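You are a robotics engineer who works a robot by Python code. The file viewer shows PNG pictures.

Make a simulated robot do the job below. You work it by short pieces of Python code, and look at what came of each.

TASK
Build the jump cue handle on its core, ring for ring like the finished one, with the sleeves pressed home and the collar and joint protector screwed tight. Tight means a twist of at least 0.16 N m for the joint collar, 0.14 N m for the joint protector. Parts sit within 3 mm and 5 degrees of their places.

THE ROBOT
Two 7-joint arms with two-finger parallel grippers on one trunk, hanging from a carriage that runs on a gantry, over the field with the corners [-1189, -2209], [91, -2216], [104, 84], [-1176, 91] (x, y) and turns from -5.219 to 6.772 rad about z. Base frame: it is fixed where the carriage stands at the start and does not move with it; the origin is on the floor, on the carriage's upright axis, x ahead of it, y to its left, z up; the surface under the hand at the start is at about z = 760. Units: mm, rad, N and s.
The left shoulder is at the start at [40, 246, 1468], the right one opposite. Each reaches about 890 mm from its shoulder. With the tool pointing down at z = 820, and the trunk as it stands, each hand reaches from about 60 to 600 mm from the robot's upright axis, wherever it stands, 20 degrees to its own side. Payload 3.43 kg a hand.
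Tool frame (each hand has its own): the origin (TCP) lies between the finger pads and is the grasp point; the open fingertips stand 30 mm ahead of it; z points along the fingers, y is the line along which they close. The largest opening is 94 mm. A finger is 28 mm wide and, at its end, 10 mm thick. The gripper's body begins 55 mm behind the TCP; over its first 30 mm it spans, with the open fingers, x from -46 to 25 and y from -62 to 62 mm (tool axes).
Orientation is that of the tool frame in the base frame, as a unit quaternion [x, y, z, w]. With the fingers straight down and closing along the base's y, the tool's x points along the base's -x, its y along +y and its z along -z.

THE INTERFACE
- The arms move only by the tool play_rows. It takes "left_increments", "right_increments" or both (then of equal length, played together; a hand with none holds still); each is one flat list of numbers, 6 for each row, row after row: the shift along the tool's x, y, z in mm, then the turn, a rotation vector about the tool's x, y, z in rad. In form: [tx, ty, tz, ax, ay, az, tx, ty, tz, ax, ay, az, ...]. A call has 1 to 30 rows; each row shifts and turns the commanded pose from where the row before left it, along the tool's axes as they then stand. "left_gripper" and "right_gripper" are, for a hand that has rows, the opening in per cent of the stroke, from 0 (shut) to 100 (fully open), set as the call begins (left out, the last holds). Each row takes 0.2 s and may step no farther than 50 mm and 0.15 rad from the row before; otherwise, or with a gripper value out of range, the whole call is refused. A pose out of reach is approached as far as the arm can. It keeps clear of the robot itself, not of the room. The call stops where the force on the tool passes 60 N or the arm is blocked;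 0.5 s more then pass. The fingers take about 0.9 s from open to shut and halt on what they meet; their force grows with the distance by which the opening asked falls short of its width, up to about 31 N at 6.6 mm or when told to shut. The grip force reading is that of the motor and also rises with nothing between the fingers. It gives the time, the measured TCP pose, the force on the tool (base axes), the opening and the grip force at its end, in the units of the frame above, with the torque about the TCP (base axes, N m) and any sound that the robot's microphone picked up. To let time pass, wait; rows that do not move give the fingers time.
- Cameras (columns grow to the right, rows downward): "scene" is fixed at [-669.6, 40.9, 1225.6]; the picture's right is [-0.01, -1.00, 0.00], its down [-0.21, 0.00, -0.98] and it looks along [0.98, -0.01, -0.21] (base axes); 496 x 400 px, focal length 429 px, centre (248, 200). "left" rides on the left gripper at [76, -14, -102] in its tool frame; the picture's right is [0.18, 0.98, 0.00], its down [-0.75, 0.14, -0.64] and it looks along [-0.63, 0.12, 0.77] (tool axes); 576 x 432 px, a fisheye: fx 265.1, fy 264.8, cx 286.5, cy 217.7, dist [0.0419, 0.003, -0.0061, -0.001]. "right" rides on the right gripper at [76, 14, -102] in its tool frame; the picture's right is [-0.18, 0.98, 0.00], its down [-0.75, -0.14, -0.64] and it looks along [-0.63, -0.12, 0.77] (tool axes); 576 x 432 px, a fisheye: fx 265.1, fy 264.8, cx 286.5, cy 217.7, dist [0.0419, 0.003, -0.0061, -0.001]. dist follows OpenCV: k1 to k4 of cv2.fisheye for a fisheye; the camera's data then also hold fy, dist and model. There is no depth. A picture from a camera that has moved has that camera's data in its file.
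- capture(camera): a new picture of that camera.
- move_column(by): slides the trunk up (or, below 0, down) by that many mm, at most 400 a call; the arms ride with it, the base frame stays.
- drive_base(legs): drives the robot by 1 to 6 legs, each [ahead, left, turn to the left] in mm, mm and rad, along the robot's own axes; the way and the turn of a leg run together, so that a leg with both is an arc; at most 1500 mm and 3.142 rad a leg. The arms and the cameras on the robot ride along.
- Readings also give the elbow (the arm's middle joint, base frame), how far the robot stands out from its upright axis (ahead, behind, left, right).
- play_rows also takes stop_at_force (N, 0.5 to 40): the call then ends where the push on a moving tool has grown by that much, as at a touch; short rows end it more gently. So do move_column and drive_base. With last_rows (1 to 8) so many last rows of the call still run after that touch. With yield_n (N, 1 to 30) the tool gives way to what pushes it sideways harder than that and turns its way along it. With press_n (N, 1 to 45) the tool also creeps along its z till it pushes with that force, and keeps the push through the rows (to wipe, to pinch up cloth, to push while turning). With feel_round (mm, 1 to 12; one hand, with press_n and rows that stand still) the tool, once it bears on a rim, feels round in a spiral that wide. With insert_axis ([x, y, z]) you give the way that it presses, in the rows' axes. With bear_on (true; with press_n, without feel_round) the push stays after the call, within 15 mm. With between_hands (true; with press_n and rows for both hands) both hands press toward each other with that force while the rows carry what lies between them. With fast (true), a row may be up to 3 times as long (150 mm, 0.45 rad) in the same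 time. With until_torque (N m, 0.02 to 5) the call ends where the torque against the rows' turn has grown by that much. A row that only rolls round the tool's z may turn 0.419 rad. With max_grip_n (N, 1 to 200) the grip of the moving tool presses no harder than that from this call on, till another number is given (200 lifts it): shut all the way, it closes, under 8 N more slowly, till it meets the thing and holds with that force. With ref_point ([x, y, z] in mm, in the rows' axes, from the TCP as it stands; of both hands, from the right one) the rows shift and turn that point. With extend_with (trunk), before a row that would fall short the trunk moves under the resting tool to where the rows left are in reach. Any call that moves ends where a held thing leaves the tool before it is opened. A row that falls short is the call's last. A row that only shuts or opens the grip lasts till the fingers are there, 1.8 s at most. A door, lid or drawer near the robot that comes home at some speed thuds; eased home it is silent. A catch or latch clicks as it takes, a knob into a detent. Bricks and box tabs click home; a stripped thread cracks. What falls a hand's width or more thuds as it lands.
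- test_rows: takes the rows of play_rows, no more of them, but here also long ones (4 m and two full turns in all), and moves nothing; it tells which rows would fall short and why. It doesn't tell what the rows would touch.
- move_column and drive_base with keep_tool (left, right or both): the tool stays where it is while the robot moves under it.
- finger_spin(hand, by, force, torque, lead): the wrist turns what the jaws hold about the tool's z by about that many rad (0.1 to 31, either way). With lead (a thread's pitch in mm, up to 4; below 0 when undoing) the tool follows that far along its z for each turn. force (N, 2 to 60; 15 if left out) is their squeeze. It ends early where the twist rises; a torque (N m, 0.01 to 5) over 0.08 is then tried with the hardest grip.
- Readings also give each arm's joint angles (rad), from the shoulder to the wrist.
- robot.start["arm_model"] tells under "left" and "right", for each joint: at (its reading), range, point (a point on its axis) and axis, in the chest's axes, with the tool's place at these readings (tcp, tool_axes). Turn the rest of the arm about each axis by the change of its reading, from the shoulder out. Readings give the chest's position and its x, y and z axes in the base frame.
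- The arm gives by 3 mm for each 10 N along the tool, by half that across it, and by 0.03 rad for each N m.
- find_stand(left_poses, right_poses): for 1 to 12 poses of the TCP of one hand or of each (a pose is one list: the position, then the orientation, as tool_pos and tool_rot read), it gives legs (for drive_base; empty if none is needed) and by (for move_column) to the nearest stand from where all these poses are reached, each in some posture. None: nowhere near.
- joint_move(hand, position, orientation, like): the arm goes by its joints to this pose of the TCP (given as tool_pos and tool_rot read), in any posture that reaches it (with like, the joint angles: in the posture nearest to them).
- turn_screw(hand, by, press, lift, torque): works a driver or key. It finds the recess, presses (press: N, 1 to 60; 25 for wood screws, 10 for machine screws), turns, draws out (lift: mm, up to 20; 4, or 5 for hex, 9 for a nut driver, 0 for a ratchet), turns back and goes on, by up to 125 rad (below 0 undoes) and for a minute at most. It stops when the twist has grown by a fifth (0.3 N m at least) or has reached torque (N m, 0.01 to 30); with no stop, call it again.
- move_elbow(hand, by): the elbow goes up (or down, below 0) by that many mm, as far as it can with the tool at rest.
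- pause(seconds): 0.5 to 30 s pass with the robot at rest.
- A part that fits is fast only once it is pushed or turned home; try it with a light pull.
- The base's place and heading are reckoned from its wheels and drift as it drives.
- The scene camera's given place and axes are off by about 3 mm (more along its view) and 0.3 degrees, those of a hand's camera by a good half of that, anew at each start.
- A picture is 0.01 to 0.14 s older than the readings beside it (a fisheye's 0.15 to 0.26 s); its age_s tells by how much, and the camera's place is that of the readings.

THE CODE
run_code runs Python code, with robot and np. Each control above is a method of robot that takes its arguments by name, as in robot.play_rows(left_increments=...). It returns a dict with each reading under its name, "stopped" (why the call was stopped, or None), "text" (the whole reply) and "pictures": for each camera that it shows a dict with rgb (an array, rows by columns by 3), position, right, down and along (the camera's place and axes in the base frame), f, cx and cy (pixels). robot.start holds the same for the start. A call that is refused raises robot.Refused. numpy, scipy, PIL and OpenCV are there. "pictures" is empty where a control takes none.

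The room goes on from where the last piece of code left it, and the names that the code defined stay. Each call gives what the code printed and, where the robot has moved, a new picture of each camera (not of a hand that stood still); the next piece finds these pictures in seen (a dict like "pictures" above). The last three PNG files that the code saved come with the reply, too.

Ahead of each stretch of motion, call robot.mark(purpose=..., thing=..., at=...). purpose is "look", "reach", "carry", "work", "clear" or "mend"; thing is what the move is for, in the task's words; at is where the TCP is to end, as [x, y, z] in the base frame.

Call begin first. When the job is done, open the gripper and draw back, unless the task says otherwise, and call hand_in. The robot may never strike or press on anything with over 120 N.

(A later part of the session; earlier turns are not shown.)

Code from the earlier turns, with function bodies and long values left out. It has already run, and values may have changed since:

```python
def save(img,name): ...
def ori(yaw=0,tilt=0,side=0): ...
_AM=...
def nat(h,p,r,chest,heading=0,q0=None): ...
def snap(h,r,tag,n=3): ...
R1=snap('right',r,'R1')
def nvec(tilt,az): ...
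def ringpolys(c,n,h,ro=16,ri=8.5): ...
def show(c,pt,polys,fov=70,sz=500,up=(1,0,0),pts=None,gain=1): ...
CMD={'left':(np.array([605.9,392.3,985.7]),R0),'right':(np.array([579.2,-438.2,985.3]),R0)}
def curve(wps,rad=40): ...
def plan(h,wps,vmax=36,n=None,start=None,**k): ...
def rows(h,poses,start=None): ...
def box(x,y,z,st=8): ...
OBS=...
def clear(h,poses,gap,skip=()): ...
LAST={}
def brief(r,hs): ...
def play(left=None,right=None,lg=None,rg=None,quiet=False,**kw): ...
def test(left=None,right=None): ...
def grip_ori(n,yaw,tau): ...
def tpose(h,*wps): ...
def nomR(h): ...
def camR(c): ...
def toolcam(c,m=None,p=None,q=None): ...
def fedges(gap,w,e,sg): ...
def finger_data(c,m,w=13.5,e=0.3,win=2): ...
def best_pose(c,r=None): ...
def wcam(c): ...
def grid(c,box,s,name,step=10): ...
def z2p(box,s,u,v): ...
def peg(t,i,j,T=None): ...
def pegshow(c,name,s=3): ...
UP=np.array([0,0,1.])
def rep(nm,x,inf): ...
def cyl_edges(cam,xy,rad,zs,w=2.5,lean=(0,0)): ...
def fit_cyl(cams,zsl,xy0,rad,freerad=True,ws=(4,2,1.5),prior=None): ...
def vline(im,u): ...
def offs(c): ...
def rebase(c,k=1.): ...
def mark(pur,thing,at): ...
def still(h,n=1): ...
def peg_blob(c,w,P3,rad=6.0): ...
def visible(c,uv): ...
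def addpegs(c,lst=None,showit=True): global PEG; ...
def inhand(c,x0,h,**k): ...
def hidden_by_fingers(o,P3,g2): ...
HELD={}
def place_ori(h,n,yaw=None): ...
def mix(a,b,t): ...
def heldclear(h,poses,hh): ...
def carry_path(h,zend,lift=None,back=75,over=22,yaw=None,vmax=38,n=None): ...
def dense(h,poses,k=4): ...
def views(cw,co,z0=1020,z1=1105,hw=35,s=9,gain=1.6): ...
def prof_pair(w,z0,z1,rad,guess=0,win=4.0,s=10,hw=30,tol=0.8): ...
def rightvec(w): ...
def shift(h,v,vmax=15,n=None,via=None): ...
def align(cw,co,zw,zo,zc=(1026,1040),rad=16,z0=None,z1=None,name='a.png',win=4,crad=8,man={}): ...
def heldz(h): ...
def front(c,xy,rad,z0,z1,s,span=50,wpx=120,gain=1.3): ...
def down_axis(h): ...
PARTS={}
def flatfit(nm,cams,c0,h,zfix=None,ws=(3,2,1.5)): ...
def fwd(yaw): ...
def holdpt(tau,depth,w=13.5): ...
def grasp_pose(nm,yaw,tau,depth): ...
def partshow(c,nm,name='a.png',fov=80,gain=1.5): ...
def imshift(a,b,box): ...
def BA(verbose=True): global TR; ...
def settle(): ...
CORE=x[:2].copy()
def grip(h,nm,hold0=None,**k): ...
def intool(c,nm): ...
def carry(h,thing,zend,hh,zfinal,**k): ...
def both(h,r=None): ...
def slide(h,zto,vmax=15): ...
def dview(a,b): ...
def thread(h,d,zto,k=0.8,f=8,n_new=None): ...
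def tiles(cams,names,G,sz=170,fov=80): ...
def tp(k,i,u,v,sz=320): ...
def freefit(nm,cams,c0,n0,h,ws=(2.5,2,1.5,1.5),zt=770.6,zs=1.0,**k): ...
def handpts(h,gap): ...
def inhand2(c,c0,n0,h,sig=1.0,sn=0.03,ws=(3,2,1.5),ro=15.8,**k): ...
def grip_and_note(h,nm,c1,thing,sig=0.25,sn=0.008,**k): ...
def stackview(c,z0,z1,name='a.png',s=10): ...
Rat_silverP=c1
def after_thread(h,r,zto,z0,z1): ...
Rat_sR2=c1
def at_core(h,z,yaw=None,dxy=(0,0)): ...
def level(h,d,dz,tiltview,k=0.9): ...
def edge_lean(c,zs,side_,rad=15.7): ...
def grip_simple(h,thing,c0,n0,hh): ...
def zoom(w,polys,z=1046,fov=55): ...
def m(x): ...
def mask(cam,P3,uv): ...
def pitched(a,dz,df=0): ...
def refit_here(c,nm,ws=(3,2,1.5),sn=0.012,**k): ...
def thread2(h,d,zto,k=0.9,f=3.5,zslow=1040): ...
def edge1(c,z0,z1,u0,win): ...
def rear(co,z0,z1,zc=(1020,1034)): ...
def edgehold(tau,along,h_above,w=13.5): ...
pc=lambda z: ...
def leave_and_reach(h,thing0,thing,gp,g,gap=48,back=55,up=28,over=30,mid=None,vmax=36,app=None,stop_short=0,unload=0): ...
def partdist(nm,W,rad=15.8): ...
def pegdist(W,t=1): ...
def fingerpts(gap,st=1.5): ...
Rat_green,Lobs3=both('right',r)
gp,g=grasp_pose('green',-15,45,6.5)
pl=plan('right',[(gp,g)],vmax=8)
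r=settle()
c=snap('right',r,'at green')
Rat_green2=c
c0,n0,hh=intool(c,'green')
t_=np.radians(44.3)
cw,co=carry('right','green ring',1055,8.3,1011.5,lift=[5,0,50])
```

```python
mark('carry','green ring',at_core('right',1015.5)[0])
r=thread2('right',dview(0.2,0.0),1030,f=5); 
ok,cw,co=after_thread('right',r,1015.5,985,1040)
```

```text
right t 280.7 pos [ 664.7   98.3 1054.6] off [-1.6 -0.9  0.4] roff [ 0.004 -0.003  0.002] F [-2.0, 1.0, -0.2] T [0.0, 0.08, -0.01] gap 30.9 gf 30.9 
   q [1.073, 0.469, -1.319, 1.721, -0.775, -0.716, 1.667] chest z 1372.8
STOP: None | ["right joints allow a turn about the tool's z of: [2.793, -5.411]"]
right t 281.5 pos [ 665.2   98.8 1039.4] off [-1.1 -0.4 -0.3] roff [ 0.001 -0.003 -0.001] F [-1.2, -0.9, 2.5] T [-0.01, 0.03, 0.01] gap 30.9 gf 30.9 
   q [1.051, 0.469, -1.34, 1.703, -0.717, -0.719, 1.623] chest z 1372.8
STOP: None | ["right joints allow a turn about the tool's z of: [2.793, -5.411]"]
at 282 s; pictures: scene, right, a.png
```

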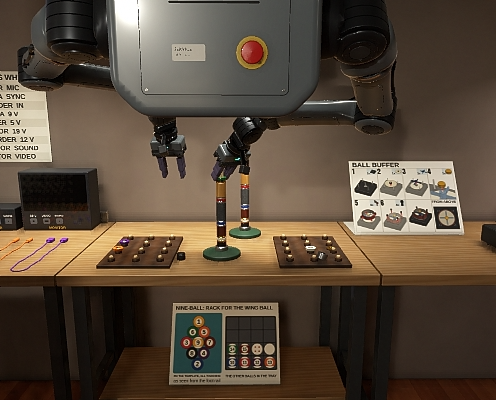

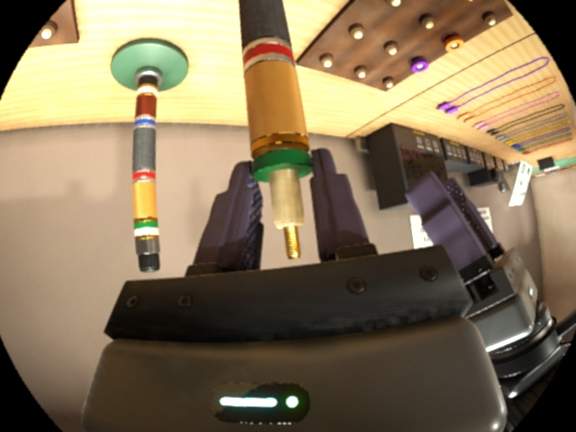

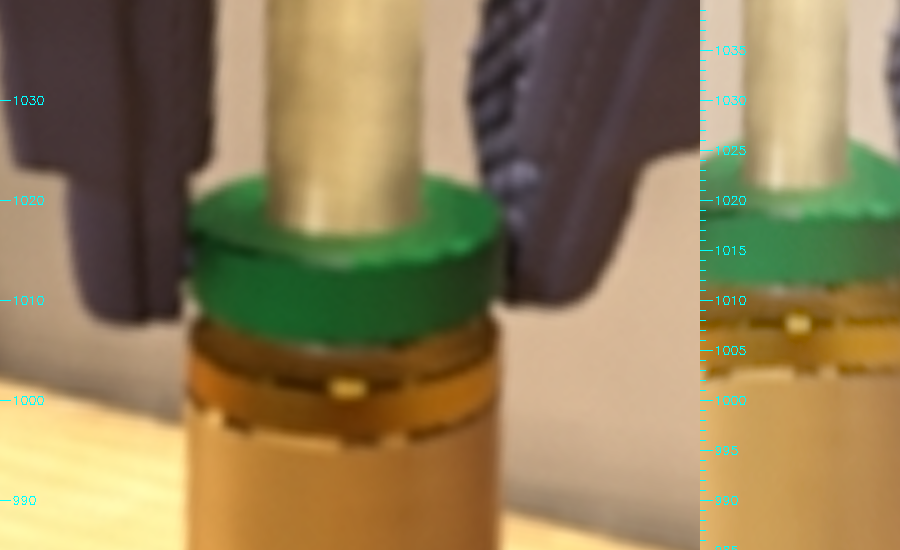

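```python
OBS['stack']=(CORE[0],CORE[1],16,760,1016)
PARTS['whiteR']=(np.array([665.0,-184.5,785.4]),UP.copy(),8.3)
gp,g=grasp_pose('whiteR',20,42,7)
c=leave_and_reach('right','green ring','white ring',gp,g,gap=46,back=55,up=15,over=45,stop_short=8)
partshow(c,'whiteR'); Rat_wR=c
```

```text
15 {'fing-z': 786.4, 'fing-core': 14.2, 'fing-collar': 34.1, 'fing-stack': 6.6, 'body-core': 40.9, 'body-collar': 44.9, 'cam-z': 818.9}
every row is in reach
right t 286.5 pos [ 654.9 -186.9  816.1] off [-0.7  1.  -1.6] roff [ 0.007 -0.004  0.   ] F [-0.2, -0.6, -0.6] T [0.0, 0.02, 0.02] gap 45.8 gf 0.1 
   q [0.719, 0.833, -1.492, 1.391, -0.086, -0.323, 1.302] chest z 1373.9
whiteR in tool [12.8 -0.6 30.2] [-0.673  0.005 -0.739]
at 287 s; pictures: scene, right, a.png
```

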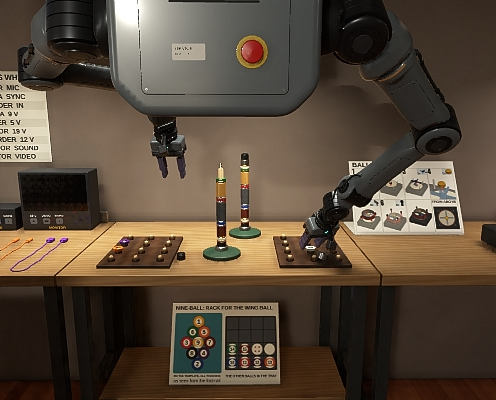

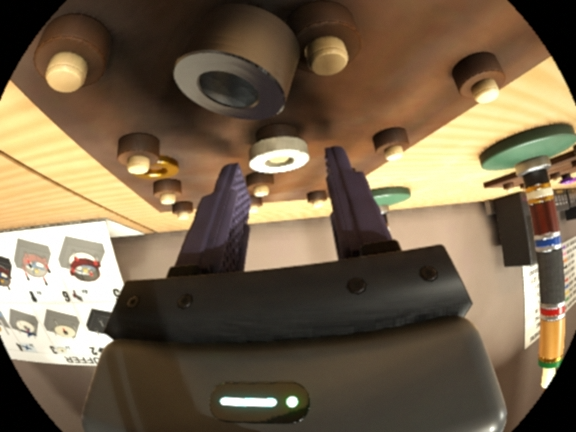

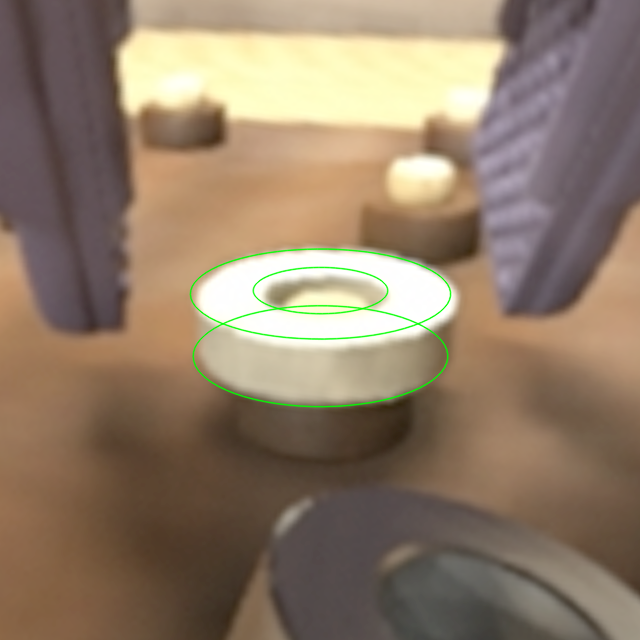

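```python
refit_here(c,'whiteR',sn=0.003); PARTS['whiteR']=(PARTS['whiteR'][0],UP.copy(),8.3); print(PARTS['whiteR'])
gp,g=grasp_pose('whiteR',20,42,7); rebase(c,0.6)
mark('reach','white ring',gp); play(right=plan('right',[(gp,g)],vmax=8),quiet=True); r=settle(); brief(r,['right'])
c=snap('right',r,'at white'); Rat_wR2=c; refit_here(c,'whiteR',sn=0.003); PARTS['whiteR']=(PARTS['whiteR'][0],UP.copy(),8.3); partshow(c,'whiteR')
c0,n0,hh=intool(c,'whiteR'); assert abs(c0[1])<2 and np.linalg.norm(c0-holdpt(42,7))<3
c0[1]=0; n0[1]=0
cg=grip_simple('right','white ring',c0,n0,8.3)
```

```text
whiteR shift right/up [0.81 0.01] tilt [ 0. -0.] rms 0.14
(array([ 665.1935, -185.2861,  785.4103]), array([0., 0., 1.]), 8.3)
right t 287.7 pos [ 656.8 -187.4  809.8] off [1.  1.3 0.1] roff [-0.002  0.004  0.002] F [-0.3, -0.8, 0.0] T [0.02, -0.02, 0.03] gap 45.8 gf 0.1 
   q [0.717, 0.817, -1.492, 1.361, -0.093, -0.316, 1.299] chest z 1373.9
whiteR shift right/up [-0.8  -0.24] tilt [-0.   0.1] rms 0.15
whiteR in tool [ 8.5  0.5 24.5] [-0.665 -0.001 -0.747]
gap 30.9 31.7 [0.0, -0.5, -1.0]
at 289 s; pictures: scene, right, a.png, b.png
```

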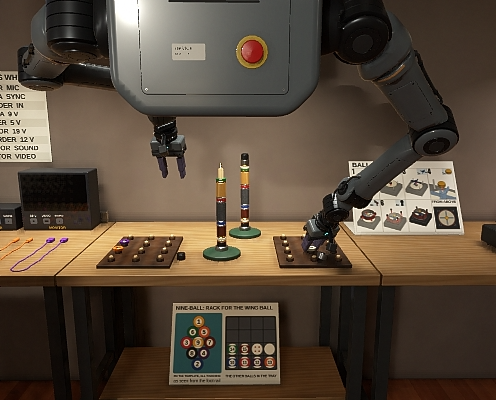

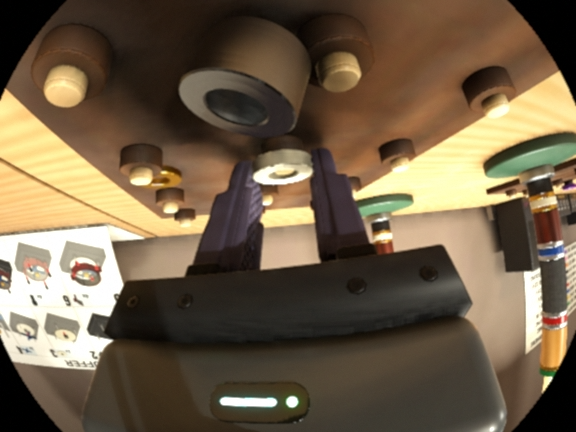

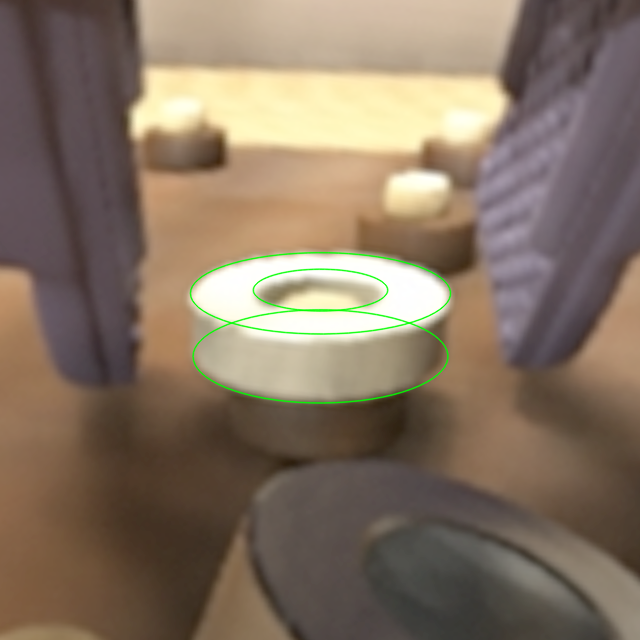

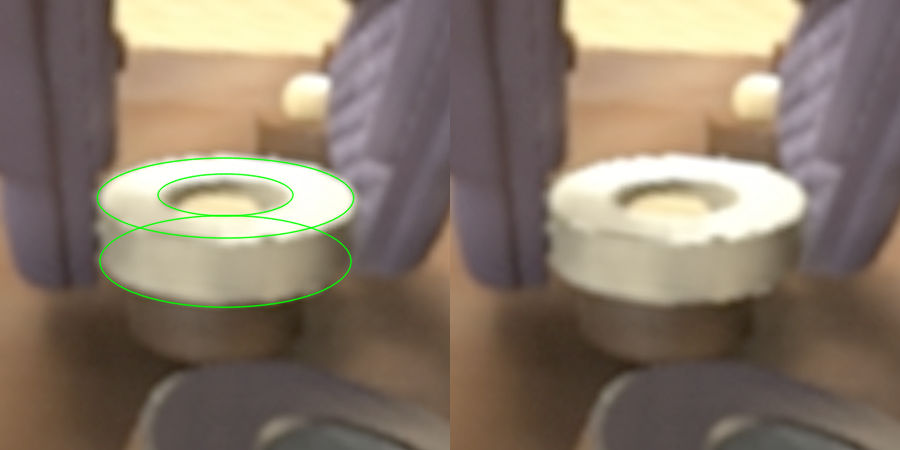

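```python
cw,co=carry('right','white ring',1055,8.3,1019.8,lift=[0,0,55])
d=align(cw,co,(1053,1057),(1050,1055),zc=(1025,1038),rad=15.7); rear(co,1050,1055,zc=(1025,1036))
```

```text
16 {'fing-z': 780.8, 'fing-core': 4.0, 'fing-collar': 28.0, 'fing-stack': 31.6, 'body-collar': 39.3, 'cam-z': 813.3, 'cam-collar': 44.6} held-core 7.6
every row is in reach
right t 292.7 pos [ 668.   100.9 1079. ] off [0.3 0.9 0. ] roff [-0.002 -0.    -0.005] F [1.4, 0.0, 0.0] T [0.01, -0.01, 0.0] gap 30.9 gf 31.1 
   q [1.175, 0.435, -1.332, 1.705, -0.935, -0.679, 1.827] chest z 1370.9
right core -1.25 r7.75 s47 | part -0.65 r15.35 s53
left core -1.15 r7.75 s45 | part -2.80 r15.80 s34
part minus core [1.87 0.31] per view [ 0.6  -1.65]
rear edges core 6.6 part 13.0 -> offset -1.30
at 293 s; pictures: scene, right, a.png
```

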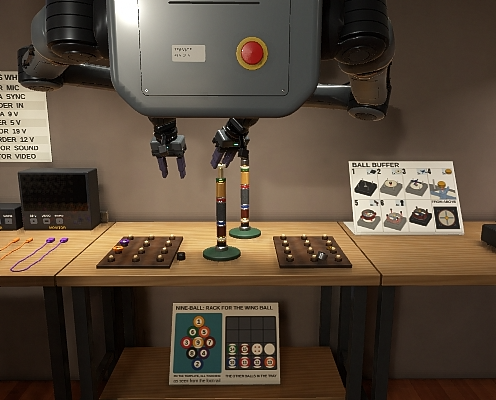

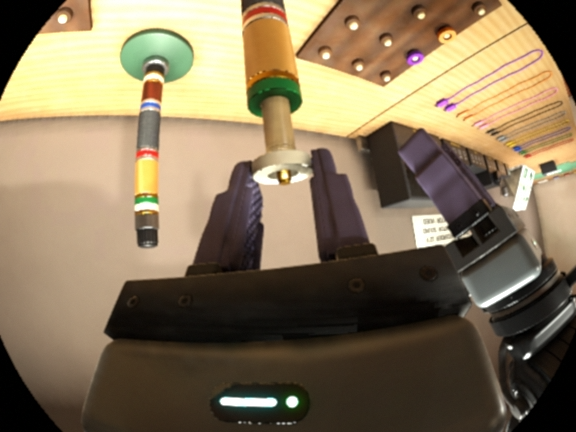

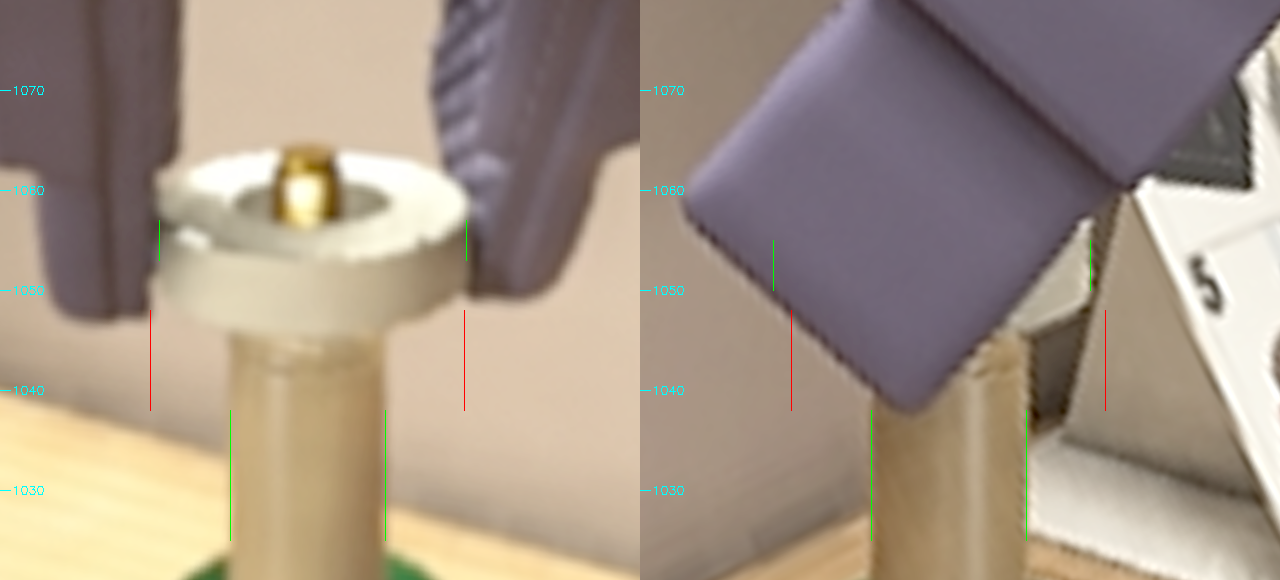

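```python
mark('carry','white ring',at_core('right',1024)[0])
r=thread2('right',dview(0.6,-1.5),1033,k=1.0,f=4.5); 
ok,cw,co=after_thread('right',r,1024,995,1050)
```

```text
right t 295.2 pos [ 665.1  101.  1060.1] off [-0.9  1.3 -0.9] roff [-0.003 -0.    -0.004] F [0.9, -2.6, 0.0] T [-0.07, -0.01, -0.01] gap 30.9 gf 31.7 
   q [1.145, 0.438, -1.351, 1.695, -0.88, -0.691, 1.782] chest z 1370.9
STOP: None | ["right joints allow a turn about the tool's z of: [2.618, -5.585]"]
right t 295.9 pos [ 666.4  100.9 1048.4] off [0.4 1.2 0.4] roff [-0.001  0.    -0.003] F [0.3, -0.6, 0.1] T [-0.01, -0.03, -0.01] gap 30.9 gf 31.3 
   q [1.126, 0.44, -1.365, 1.682, -0.838, -0.693, 1.749] chest z 1370.9
STOP: None | ["right joints allow a turn about the tool's z of: [2.793, -5.585]"]
at 296 s; pictures: scene, right, a.png
```

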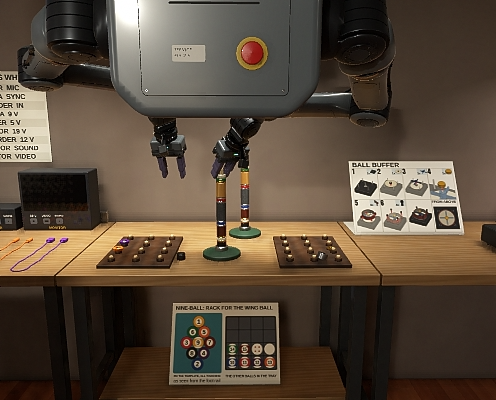

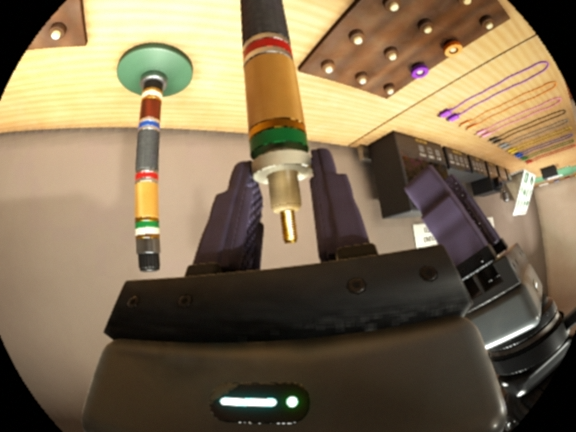

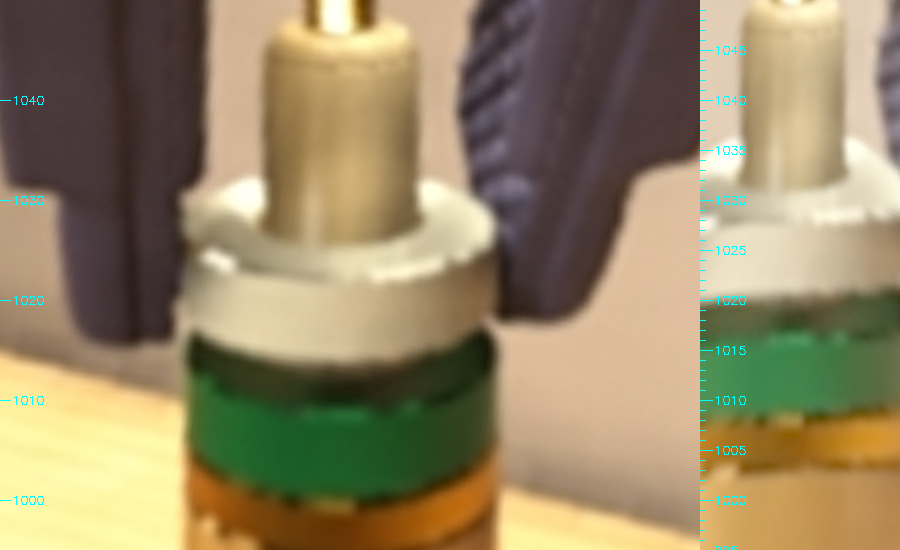

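```python
OBS['stack']=(CORE[0],CORE[1],16,760,1025)
PARTS['brassR']=(np.array([697.6,-258.9,773.5]),UP.copy(),4.8)
g=ori(8,20); gp=PARTS['brassR'][0]-g.apply(edgehold(20,3.5,2.2))
F=fingerpts(44); print('pegs',pegdist(gp+g.apply(F)),pegdist(gp+g.apply(fingerpts(31))))
c=leave_and_reach('right','white ring','brass ring',gp,g,gap=44,back=55,up=15,over=45,stop_short=10)
partshow(c,'brassR'); Rat_bR=c
```

```text
pegs 13.333741049778318 9.803620036215154
17 {'fing-z': 781.3, 'fing-core': 12.6, 'fing-stack': 5.0}
every row is in reach
right t 301.5 pos [ 697.2 -259.3  814.5] off [ 0.7 -0.3  0.4] roff [-0.003  0.     0.002] F [0.3, -0.6, 0.5] T [0.01, 0.02, 0.0] gap 43.7 gf 0.0 
   q [0.918, 0.672, -1.415, 1.0, -0.703, -0.278, 1.546] chest z 1372.1
brassR in tool [12.2  0.3 38.9] [-0.341 -0.002 -0.94 ]
at 302 s; pictures: scene, right, a.png
```

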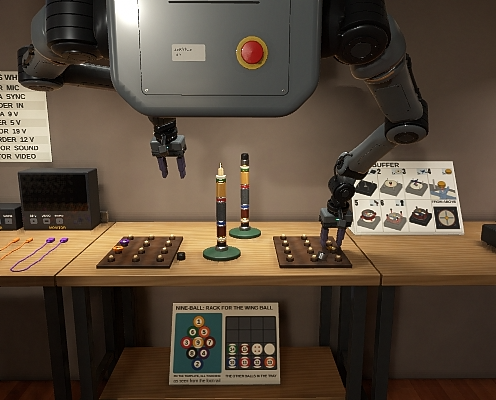

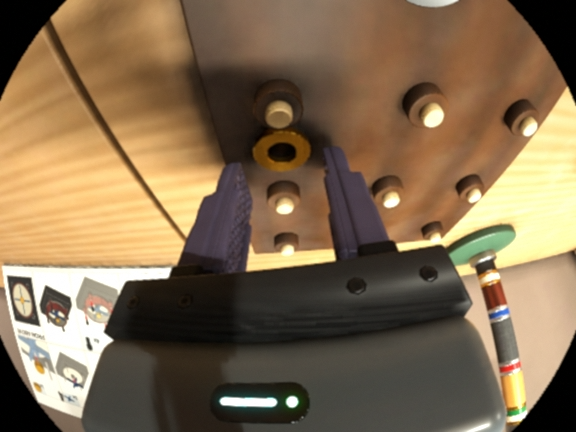

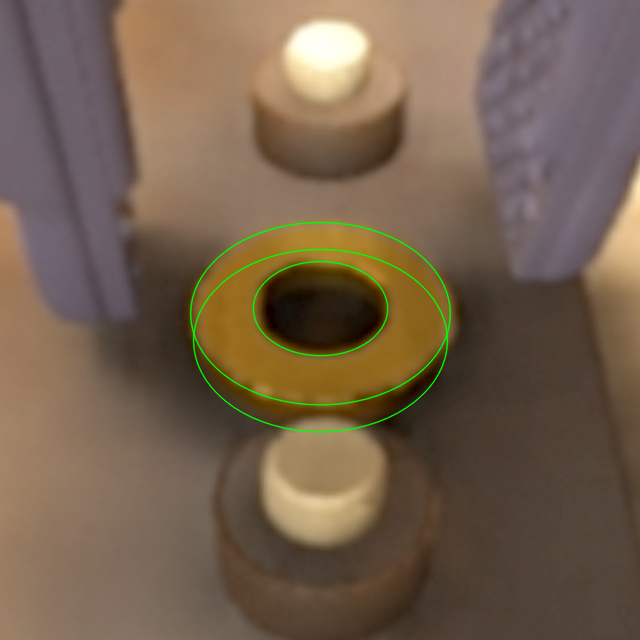

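```python
refit_here(c,'brassR',sn=0.003); P_=PARTS['brassR'][0]; PARTS['brassR']=(np.r_[P_[:2],773.5],UP.copy(),4.8); print(P_)
gp=PARTS['brassR'][0]-g.apply(edgehold(20,3.5,2.2)); rebase(c,0.6); p0=CMD['right'][0]
pl=[(gp+[0,0,dz],g) for dz in (6,3,1.5,0.5,-0.4)]
mark('reach','brass ring',gp); r=play(right=pl,stop_at_force=3); r=settle(); brief(r,['right']); print(r['right_mean force'])
c=snap('right',r,'at brassR'); Rat_bR2=c; partshow(c,'brassR'); print(gp,edgehold(20,3.5,2.2))
```

```text
brassR shift right/up [0.3 0.4] tilt [ 0.2 -0. ] rms 0.25
[ 697.8826 -259.1951  773.7805]
right t 303.2 pos [ 696.8 -258.3  805. ] off [-0.   1.   1.3] roff [-0.003  0.     0.002] F [-0.2, -0.5, 0.1] T [0.02, 0.05, -0.01] gap 43.7 gf 0.0 
   q [0.909, 0.651, -1.417, 0.962, -0.686, -0.265, 1.531] chest z 1372.1
STOP: stopped in row 5 (right hand): the force on the tool changed by as much as was asked; the commanded pose now lies on the row's line, as far along as the tool got | ["right joints allow a turn about the tool's z of: [5.934, -5.236]", "stopped in row 5 (right hand): the force on the tool changed by as much as was asked; the commanded pose now lies on the row's line, as far along as the tool got"]
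right t 303.7 pos [ 696.9 -258.4  805. ] off [ 0.1 -0.1  0. ] roff [0. 0. 0.] F [-1.1, 0.9, 0.8] T [0.03, 0.02, -0.02] gap 43.7 gf 0.0 
   q [0.909, 0.651, -1.417, 0.962, -0.686, -0.265, 1.531] chest z 1372.1
[-0.25, -0.06, 0.21]
brassR in tool [ 9.6 -0.6 30.2] [-0.341 -0.002 -0.94 ]
[ 696.8183 -259.3447  804.1081] [ 9.4586  0.     29.1297]
at 304 s; pictures: scene, right, a.png
```

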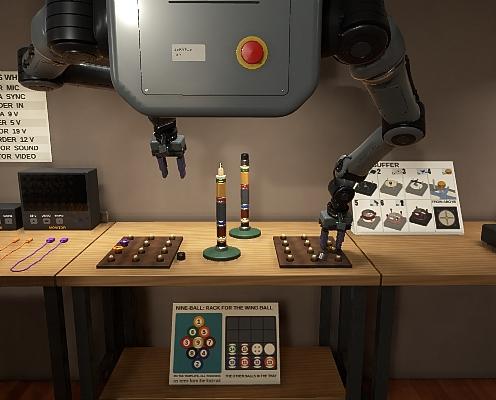

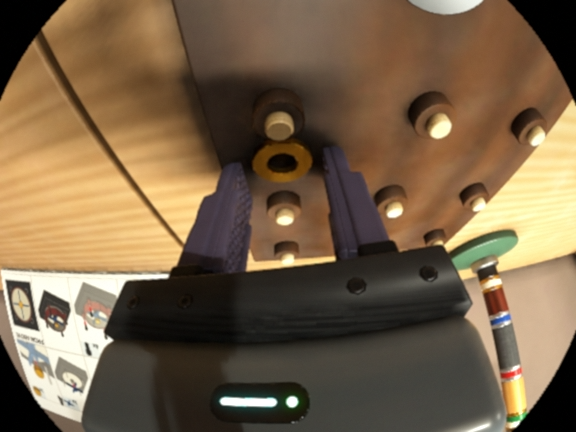

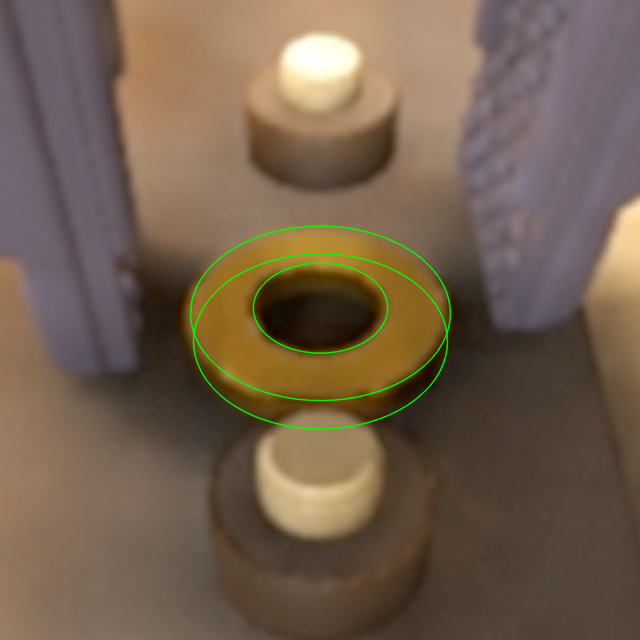

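```python
refit_here(c,'brassR',sn=0.003); PARTS['brassR']=(PARTS['brassR'][0],UP.copy(),4.8); c0,n0,hh=intool(c,'brassR'); print(c0,n0)
cam0=toolcam(c)['position']; low=np.array([13.5,0,30]); s_=(2.1-(cam0-low)@n0)/((c0-cam0)@n0); c1=cam0+s_*(c0-cam0); print('on ray',c1)
c0=(c0+c1)/2; c0[1]=0; n0[1]=0
cg=grip_simple('right','brass ring',c0,n0,4.8)
```

```text
brassR shift right/up [-0.3   0.19] tilt [ 0.2 -0. ] rms 0.39
[ 9.3755 -0.2871 30.0965] [-0.341  -0.002  -0.9401]
on ray [ 9.9009 -0.1665 29.0719]
gap 30.1 31.2 [1.7, 1.1, 0.4]
at 305 s; pictures: scene, right, b.png
```

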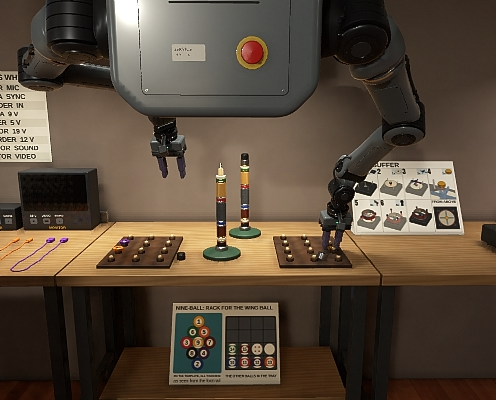

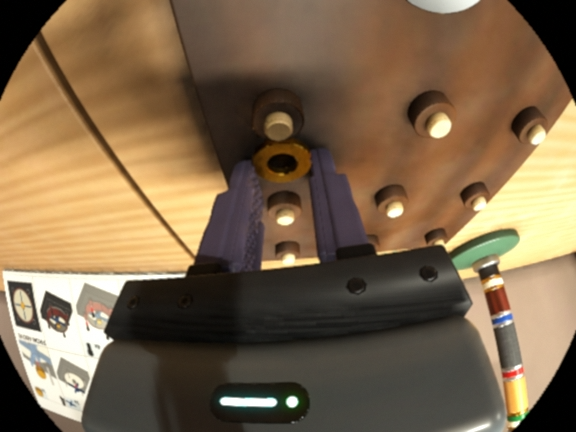

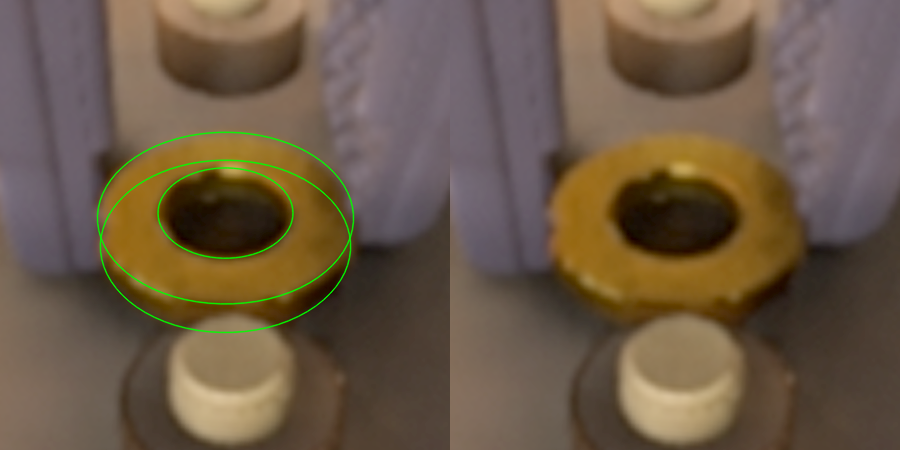

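```python
cw,co=carry('right','brass ring',1053,4.8,1026.5,lift=[0,0,50],over=21)
d=align(cw,co,(1051,1055),(1050,1054),zc=(1030,1040),rad=15.7); rear(co,1050,1054,zc=(1032,1040))
```

```text
17 {'fing-z': 774.7, 'fing-core': 6.9, 'fing-stack': 26.3} held-core 7.0
every row is in reach
right t 309.0 pos [ 676.7  103.4 1085.4] off [ 1.6 -1.7  1.3] roff [ 0.003  0.004 -0.002] F [0.6, 0.2, -0.2] T [0.0, 0.01, 0.01] gap 29.9 gf 31.4 
   q [1.531, 0.201, -1.609, 1.367, -1.216, -0.206, 2.093] chest z 1370.5
right core -1.10 r7.80 s50 | part 0.90 r15.30 s75
left core -1.00 r7.90 s48 | part -1.70 r16.10 s27
part minus core [ 1.91 -1.26] per view [ 2.  -0.7]
rear edges core 6.9 part 14.4 -> offset -0.20
at 309 s; pictures: scene, right, a.png
```

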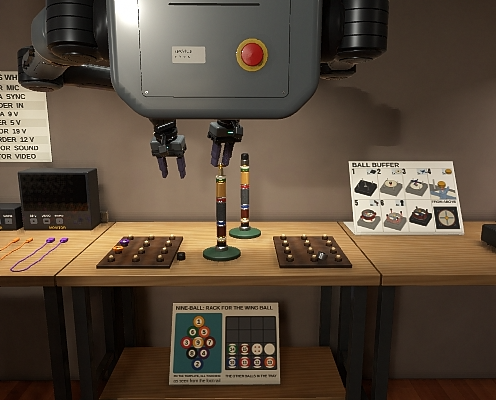

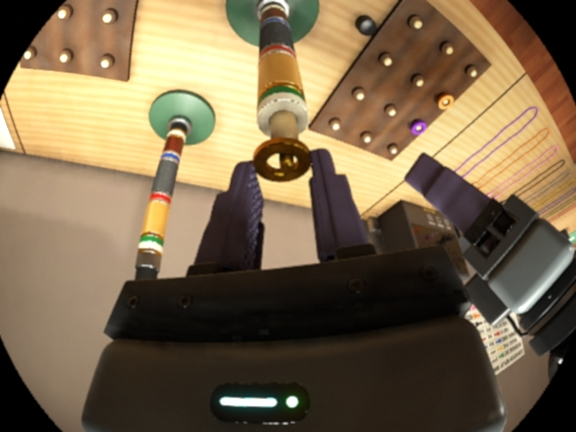

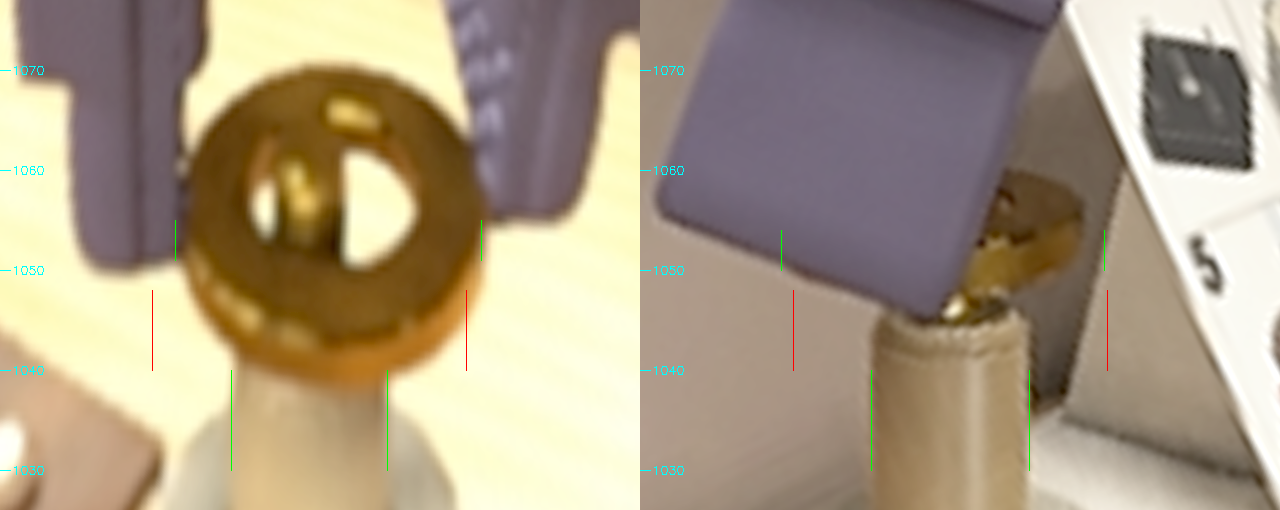

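```python
print(rear(co,1054,1057,zc=(1032,1040)))
d=dview(2.7,-2.4); print(d)
p,q=CMD['right']; p1=p-0.9*np.r_[d,0]
mark('carry','brass ring',at_core('right',1030)[0])
r=play(right=[(p1+[0,0,-.5],q),(p1+[0,0,-2.2],q)],stop_at_force=3.5); cw,co=both('right')
align(cw,co,(1051,1055),(1051,1055),zc=(1030,1038),rad=15.7); rear(co,1051,1055,zc=(1032,1040))
```

```text
rear edges core 6.9 part 15.2 -> offset 0.60
0.600000000000005
[ 3.8838 -1.0068]
right t 309.7 pos [ 672.8  103.8 1082.3] off [ 1.2 -2.2  0.4] roff [ 0.004  0.004 -0.004] F [0.6, -0.3, 0.1] T [-0.01, 0.0, 0.01] gap 29.9 gf 30.9 
   q [1.532, 0.206, -1.625, 1.388, -1.206, -0.208, 2.11] chest z 1370.5
STOP: None | ["right joints allow a turn about the tool's z of: [1.047, -5.585]"]
right core 1.35 r8.35 s18 | part -0.40 r15.20 s52
left core -1.35 r7.75 s33 | part -0.35 r15.95 s16
part minus core [-2.03  0.94] per view [-1.75  1.  ]
rear edges core 7.0 part 15.6 -> offset 0.90
at 310 s; pictures: scene, right, a.png
```

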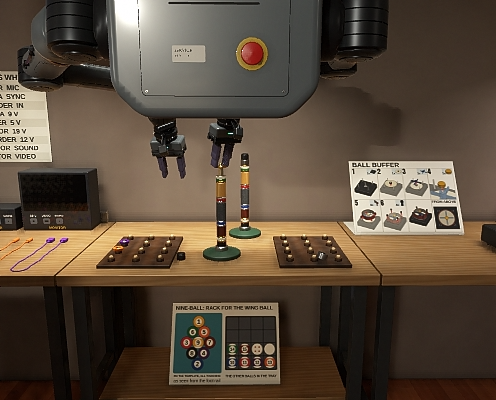

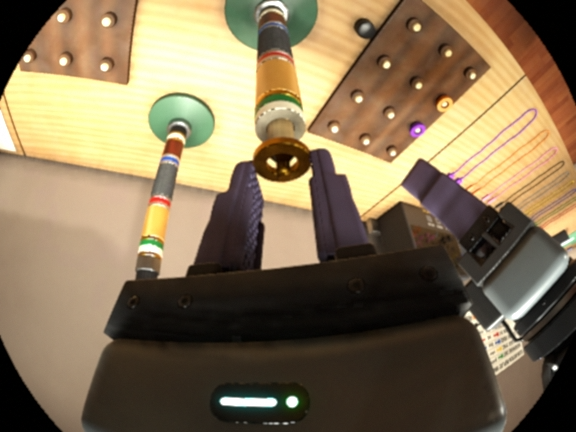

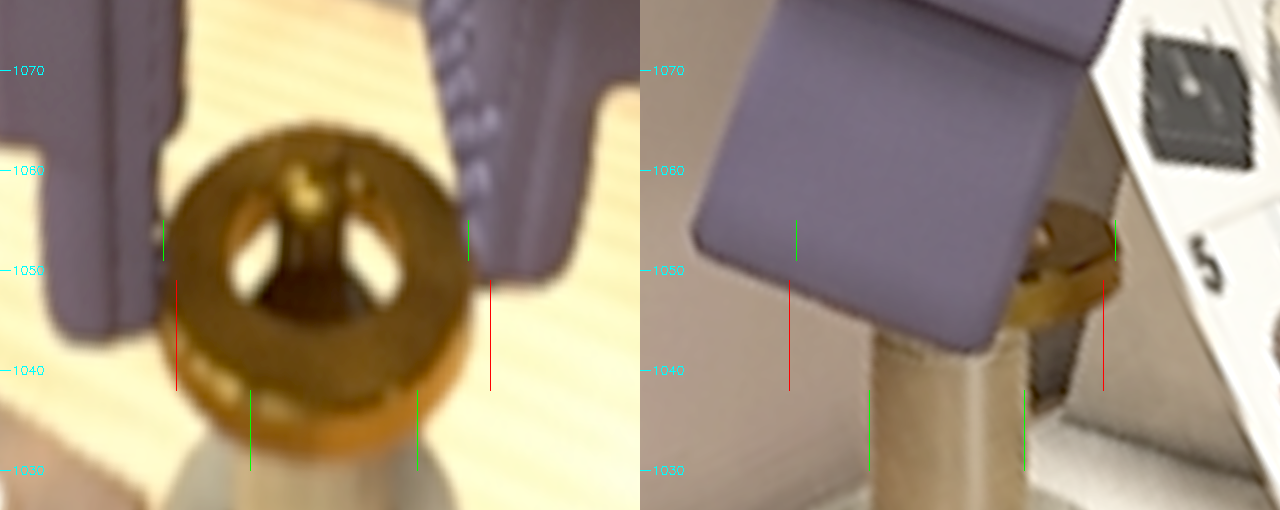

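```python
d=dview(0.45,1.25); print(d)
p,q=CMD['right']; p1=p-1.0*np.r_[d,0]
r=play(right=[(p1+[0,0,-.4],q)]); cw,co=both('right')
align(cw,co,(1049,1053),(1049,1053),zc=(1030,1038),rad=15.7); rear(co,1049,1053,zc=(1032,1040))
```

```text
[-0.853  -0.9343]
right t 310.6 pos [ 673.6  104.7 1082.6] off [ 1.2 -2.3  1.1] roff [ 0.003  0.004 -0.002] F [-0.6, 0.0, 0.4] T [0.02, 0.0, 0.01] gap 29.9 gf 31.4 
   q [1.532, 0.202, -1.625, 1.381, -1.204, -0.206, 2.107] chest z 1370.5
STOP: None | ["right joints allow a turn about the tool's z of: [1.047, -5.585]"]
right core -2.00 r8.35 s22 | part -1.25 r15.65 s50
left core -1.35 r7.75 s28 | part -1.10 r15.60 s16
part minus core [ 0.25 -0.71] per view [0.75 0.25]
rear edges core 7.0 part 14.5 -> offset -0.20
at 311 s; pictures: scene, a.png
```

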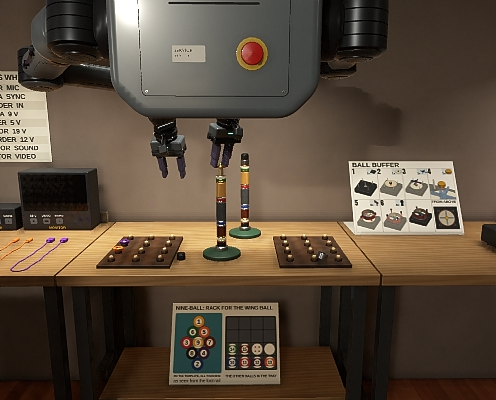

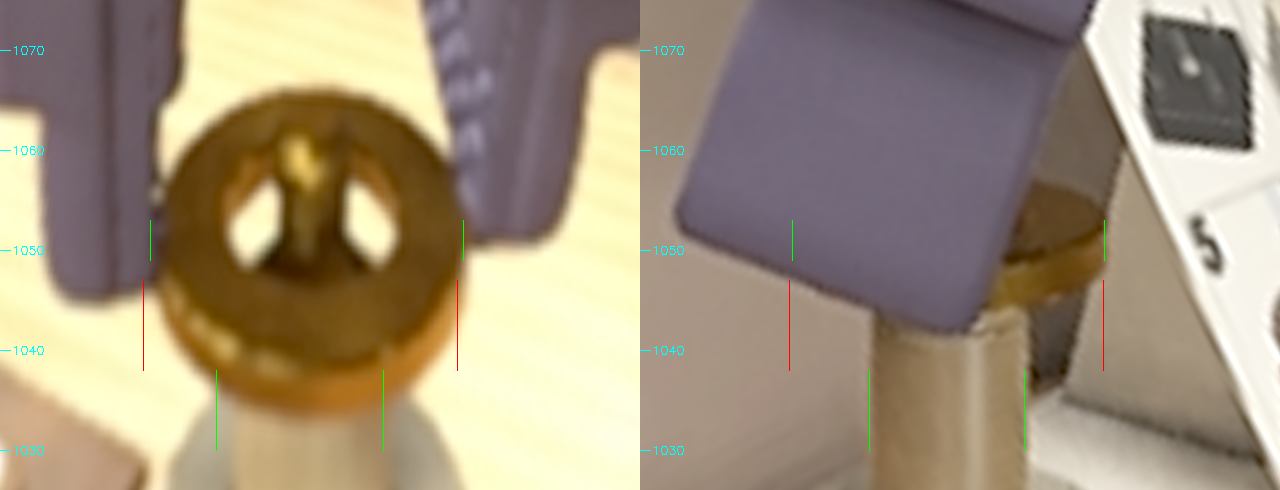

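```python
r=thread2('right',np.zeros(2),1035,f=3.8); 
ok,cw,co=after_thread('right',r,1030,1000,1055)
```

```text
right t 313.0 pos [ 674.   106.1 1069.7] off [ 1.6 -0.9  1.6] roff [ 0.005  0.006 -0.001] F [-2.8, -1.1, 1.2] T [-0.07, 0.04, 0.0] gap 30.1 gf 30.7 
   q [1.51, 0.197, -1.635, 1.365, -1.183, -0.218, 2.091] chest z 1370.5
STOP: None | ["right joints allow a turn about the tool's z of: [1.047, -5.585]"]
right t 313.7 pos [ 674.6  104.7 1059.9] off [ 2.2 -2.3 -1.2] roff [ 0.004  0.004 -0.004] F [-0.9, 0.6, -0.2] T [0.03, -0.01, 0.04] gap 30.1 gf 30.9 
   q [1.496, 0.197, -1.642, 1.361, -1.169, -0.229, 2.084] chest z 1370.5
STOP: None | ["right joints allow a turn about the tool's z of: [1.047, -5.585]"]
at 314 s; pictures: scene, right, a.png
```

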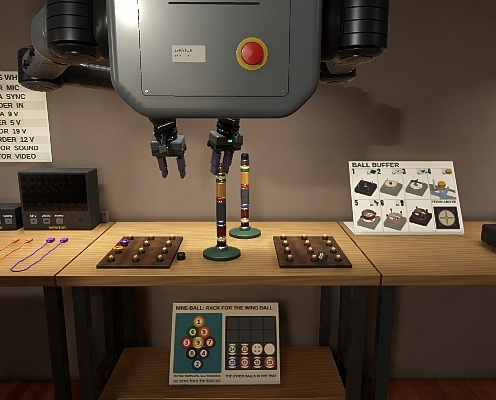

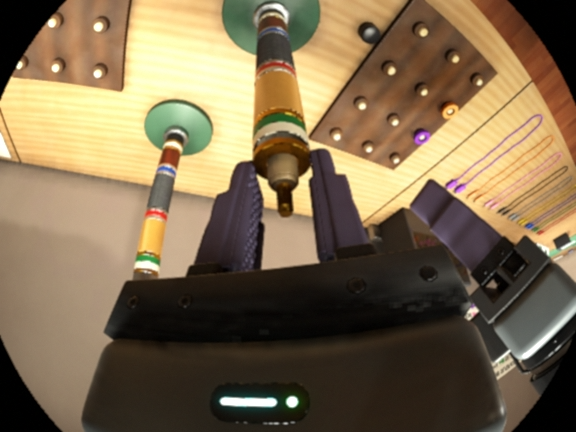

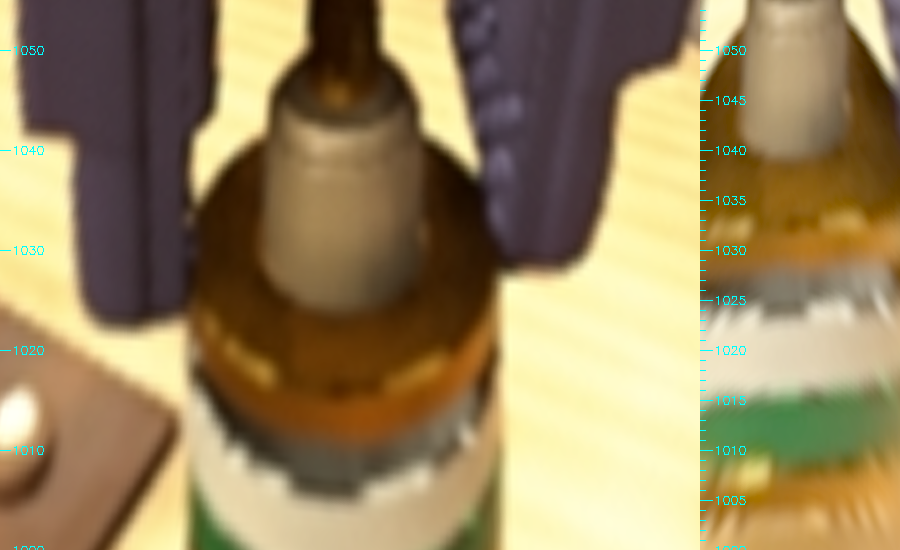

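```python
r=LAST['r']; print(r['text'])
cams=[wcam(k) for k in (R1,Rat_green,Rat_green2,Rat_wR,Rat_wR2,Rat_silverP)]
freefit('collar',cams,PARTS['collar'][0],PARTS['collar'][1],17.5,ws=(4,3,2,1.5))
save(np.hstack([show(w,PARTS['collar'][0],ringpolys(*PARTS['collar']),fov=70,sz=260,up=(0,0,1),gain=1.5) for w in cams[:3]]+[np.zeros((260,0,3),np.uint8)]),'a.png')
save(np.hstack([show(w,PARTS['collar'][0],ringpolys(*PARTS['collar']),fov=70,sz=400,up=(0,0,1),gain=1.5) for w in cams[3:]]),'b.png')
print(_AM['right']['rg'])
ch=np.array(r['chest position']); qr=np.array(r['right_joint angles'])
for dx in (0,-50,-100):
  for zc in (1420,1468):
    for z in (1062,1105):
      q,e,m,j=nat('right',np.r_[CORE,z],ori(35,0),np.r_[ch[0]+dx,ch[1],zc],0,qr); print(dx,zc,z,np.round(q,2),round(e,1),round(m,2),j)
```

```text
time: 314.2
left_tool_pos: [664.8, 253.1, 1050.0]
left_tool_rot: [0.082, 0.973, -0.019, 0.215]
left_force: [0.1, -0.6, 0.4]
left_mean force: [0.18, 0.32, 0.04]
left_torque: [0.01, 0.02, 0.0]
left_finger_gap: 46.8
left_grasp_force: 0.0
left_joint angles: [1.395, 0.705, -1.56, 1.744, -1.178, -0.468, 2.337]
left_elbow: [416.4, 520.9, 1319.2]
right_tool_pos: [674.6, 104.8, 1060.2]
right_tool_rot: [-0.295, 0.94, 0.054, 0.164]
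right_force: [-0.3, -0.6, -0.1]
right_mean force: [-0.5, -0.15, -0.47]
right_torque: [0.0, -0.02, 0.0]
right_finger_gap: 30.1
right_grasp_force: 31.2
right_joint angles: [1.497, 0.197, -1.642, 1.361, -1.169, -0.229, 2.084]
right_elbow: [479.1, -201.1, 1342.4]
trunk travel left (down, up): [-685.0, 96.0]
robot x, y, heading: [99.8, 83.4, 0.002]
stands out: [607.0, 94.0, 511.0, 351.0]
chest position: [99.8, 80.5, 1370.5]
chest axes: [[1.0, 0.0001, 0.0], [-0.0001, 1.0, 0.0], [0.0, 0.0, 1.0]]
collar [ 595.8 -209.4  784.8] [ 22.1 -76.5] low 770.8 rms 0.70 [0.067 0.034 0.046 0.003 0.004]
[[-1.1519  2.9671]
 [-0.4014  2.5656]
 [-2.5656  2.5656]
 [ 0.0349  2.5133]
 [-1.4661  1.4661]
 [-2.0071  2.0071]
 [-3.002   3.002 ]]
0 1420 1062 [ 1.64 -0.17 -2.17  0.9  -1.11  0.42  2.11] 0.0 0.23 2
0 1420 1105 [ 1.75 -0.15 -2.18  0.99 -1.11  0.49  2.16] 0.0 0.25 2
0 1468 1062 [ 1.52 -0.21 -2.16  0.76 -1.11  0.37  2.04] 0.0 0.19 2
0 1468 1105 [ 1.63 -0.17 -2.17  0.89 -1.11  0.41  2.11] 0.0 0.23 2
-50 1420 1062 [ 1.57 -0.38 -2.56  0.48 -0.96  0.83  2.1 ] 0.0 0.01 3
-50 1420 1105 [ 1.66 -0.35 -2.46  0.54 -1.06  0.8   2.04] 0.0 0.05 2
-50 1468 1062 [ 1.48 -0.4  -2.57  0.44 -0.76  0.89  2.26] 85.5 0.0 2
-50 1468 1105 [ 1.56 -0.38 -2.57  0.48 -0.94  0.83  2.12] 3.6 0.0 3
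-100 1420 1062 [ 1.51 -0.39 -2.57  0.24 -0.13  1.27  2.79] 266.8 0.0 3
-100 1420 1105 [ 1.63 -0.4  -2.57  0.38 -0.37  1.23  2.6 ] 221.7 0.0 2
-100 1468 1062 [ 1.46 -0.35 -2.57  0.3  -0.04  1.17  2.87] 280.1 0.0 3
-100 1468 1105 [ 1.49 -0.38 -2.57  0.22 -0.09  1.27  2.83] 271.2 0.0 3
at 314 s; pictures: a.png, b.png
```

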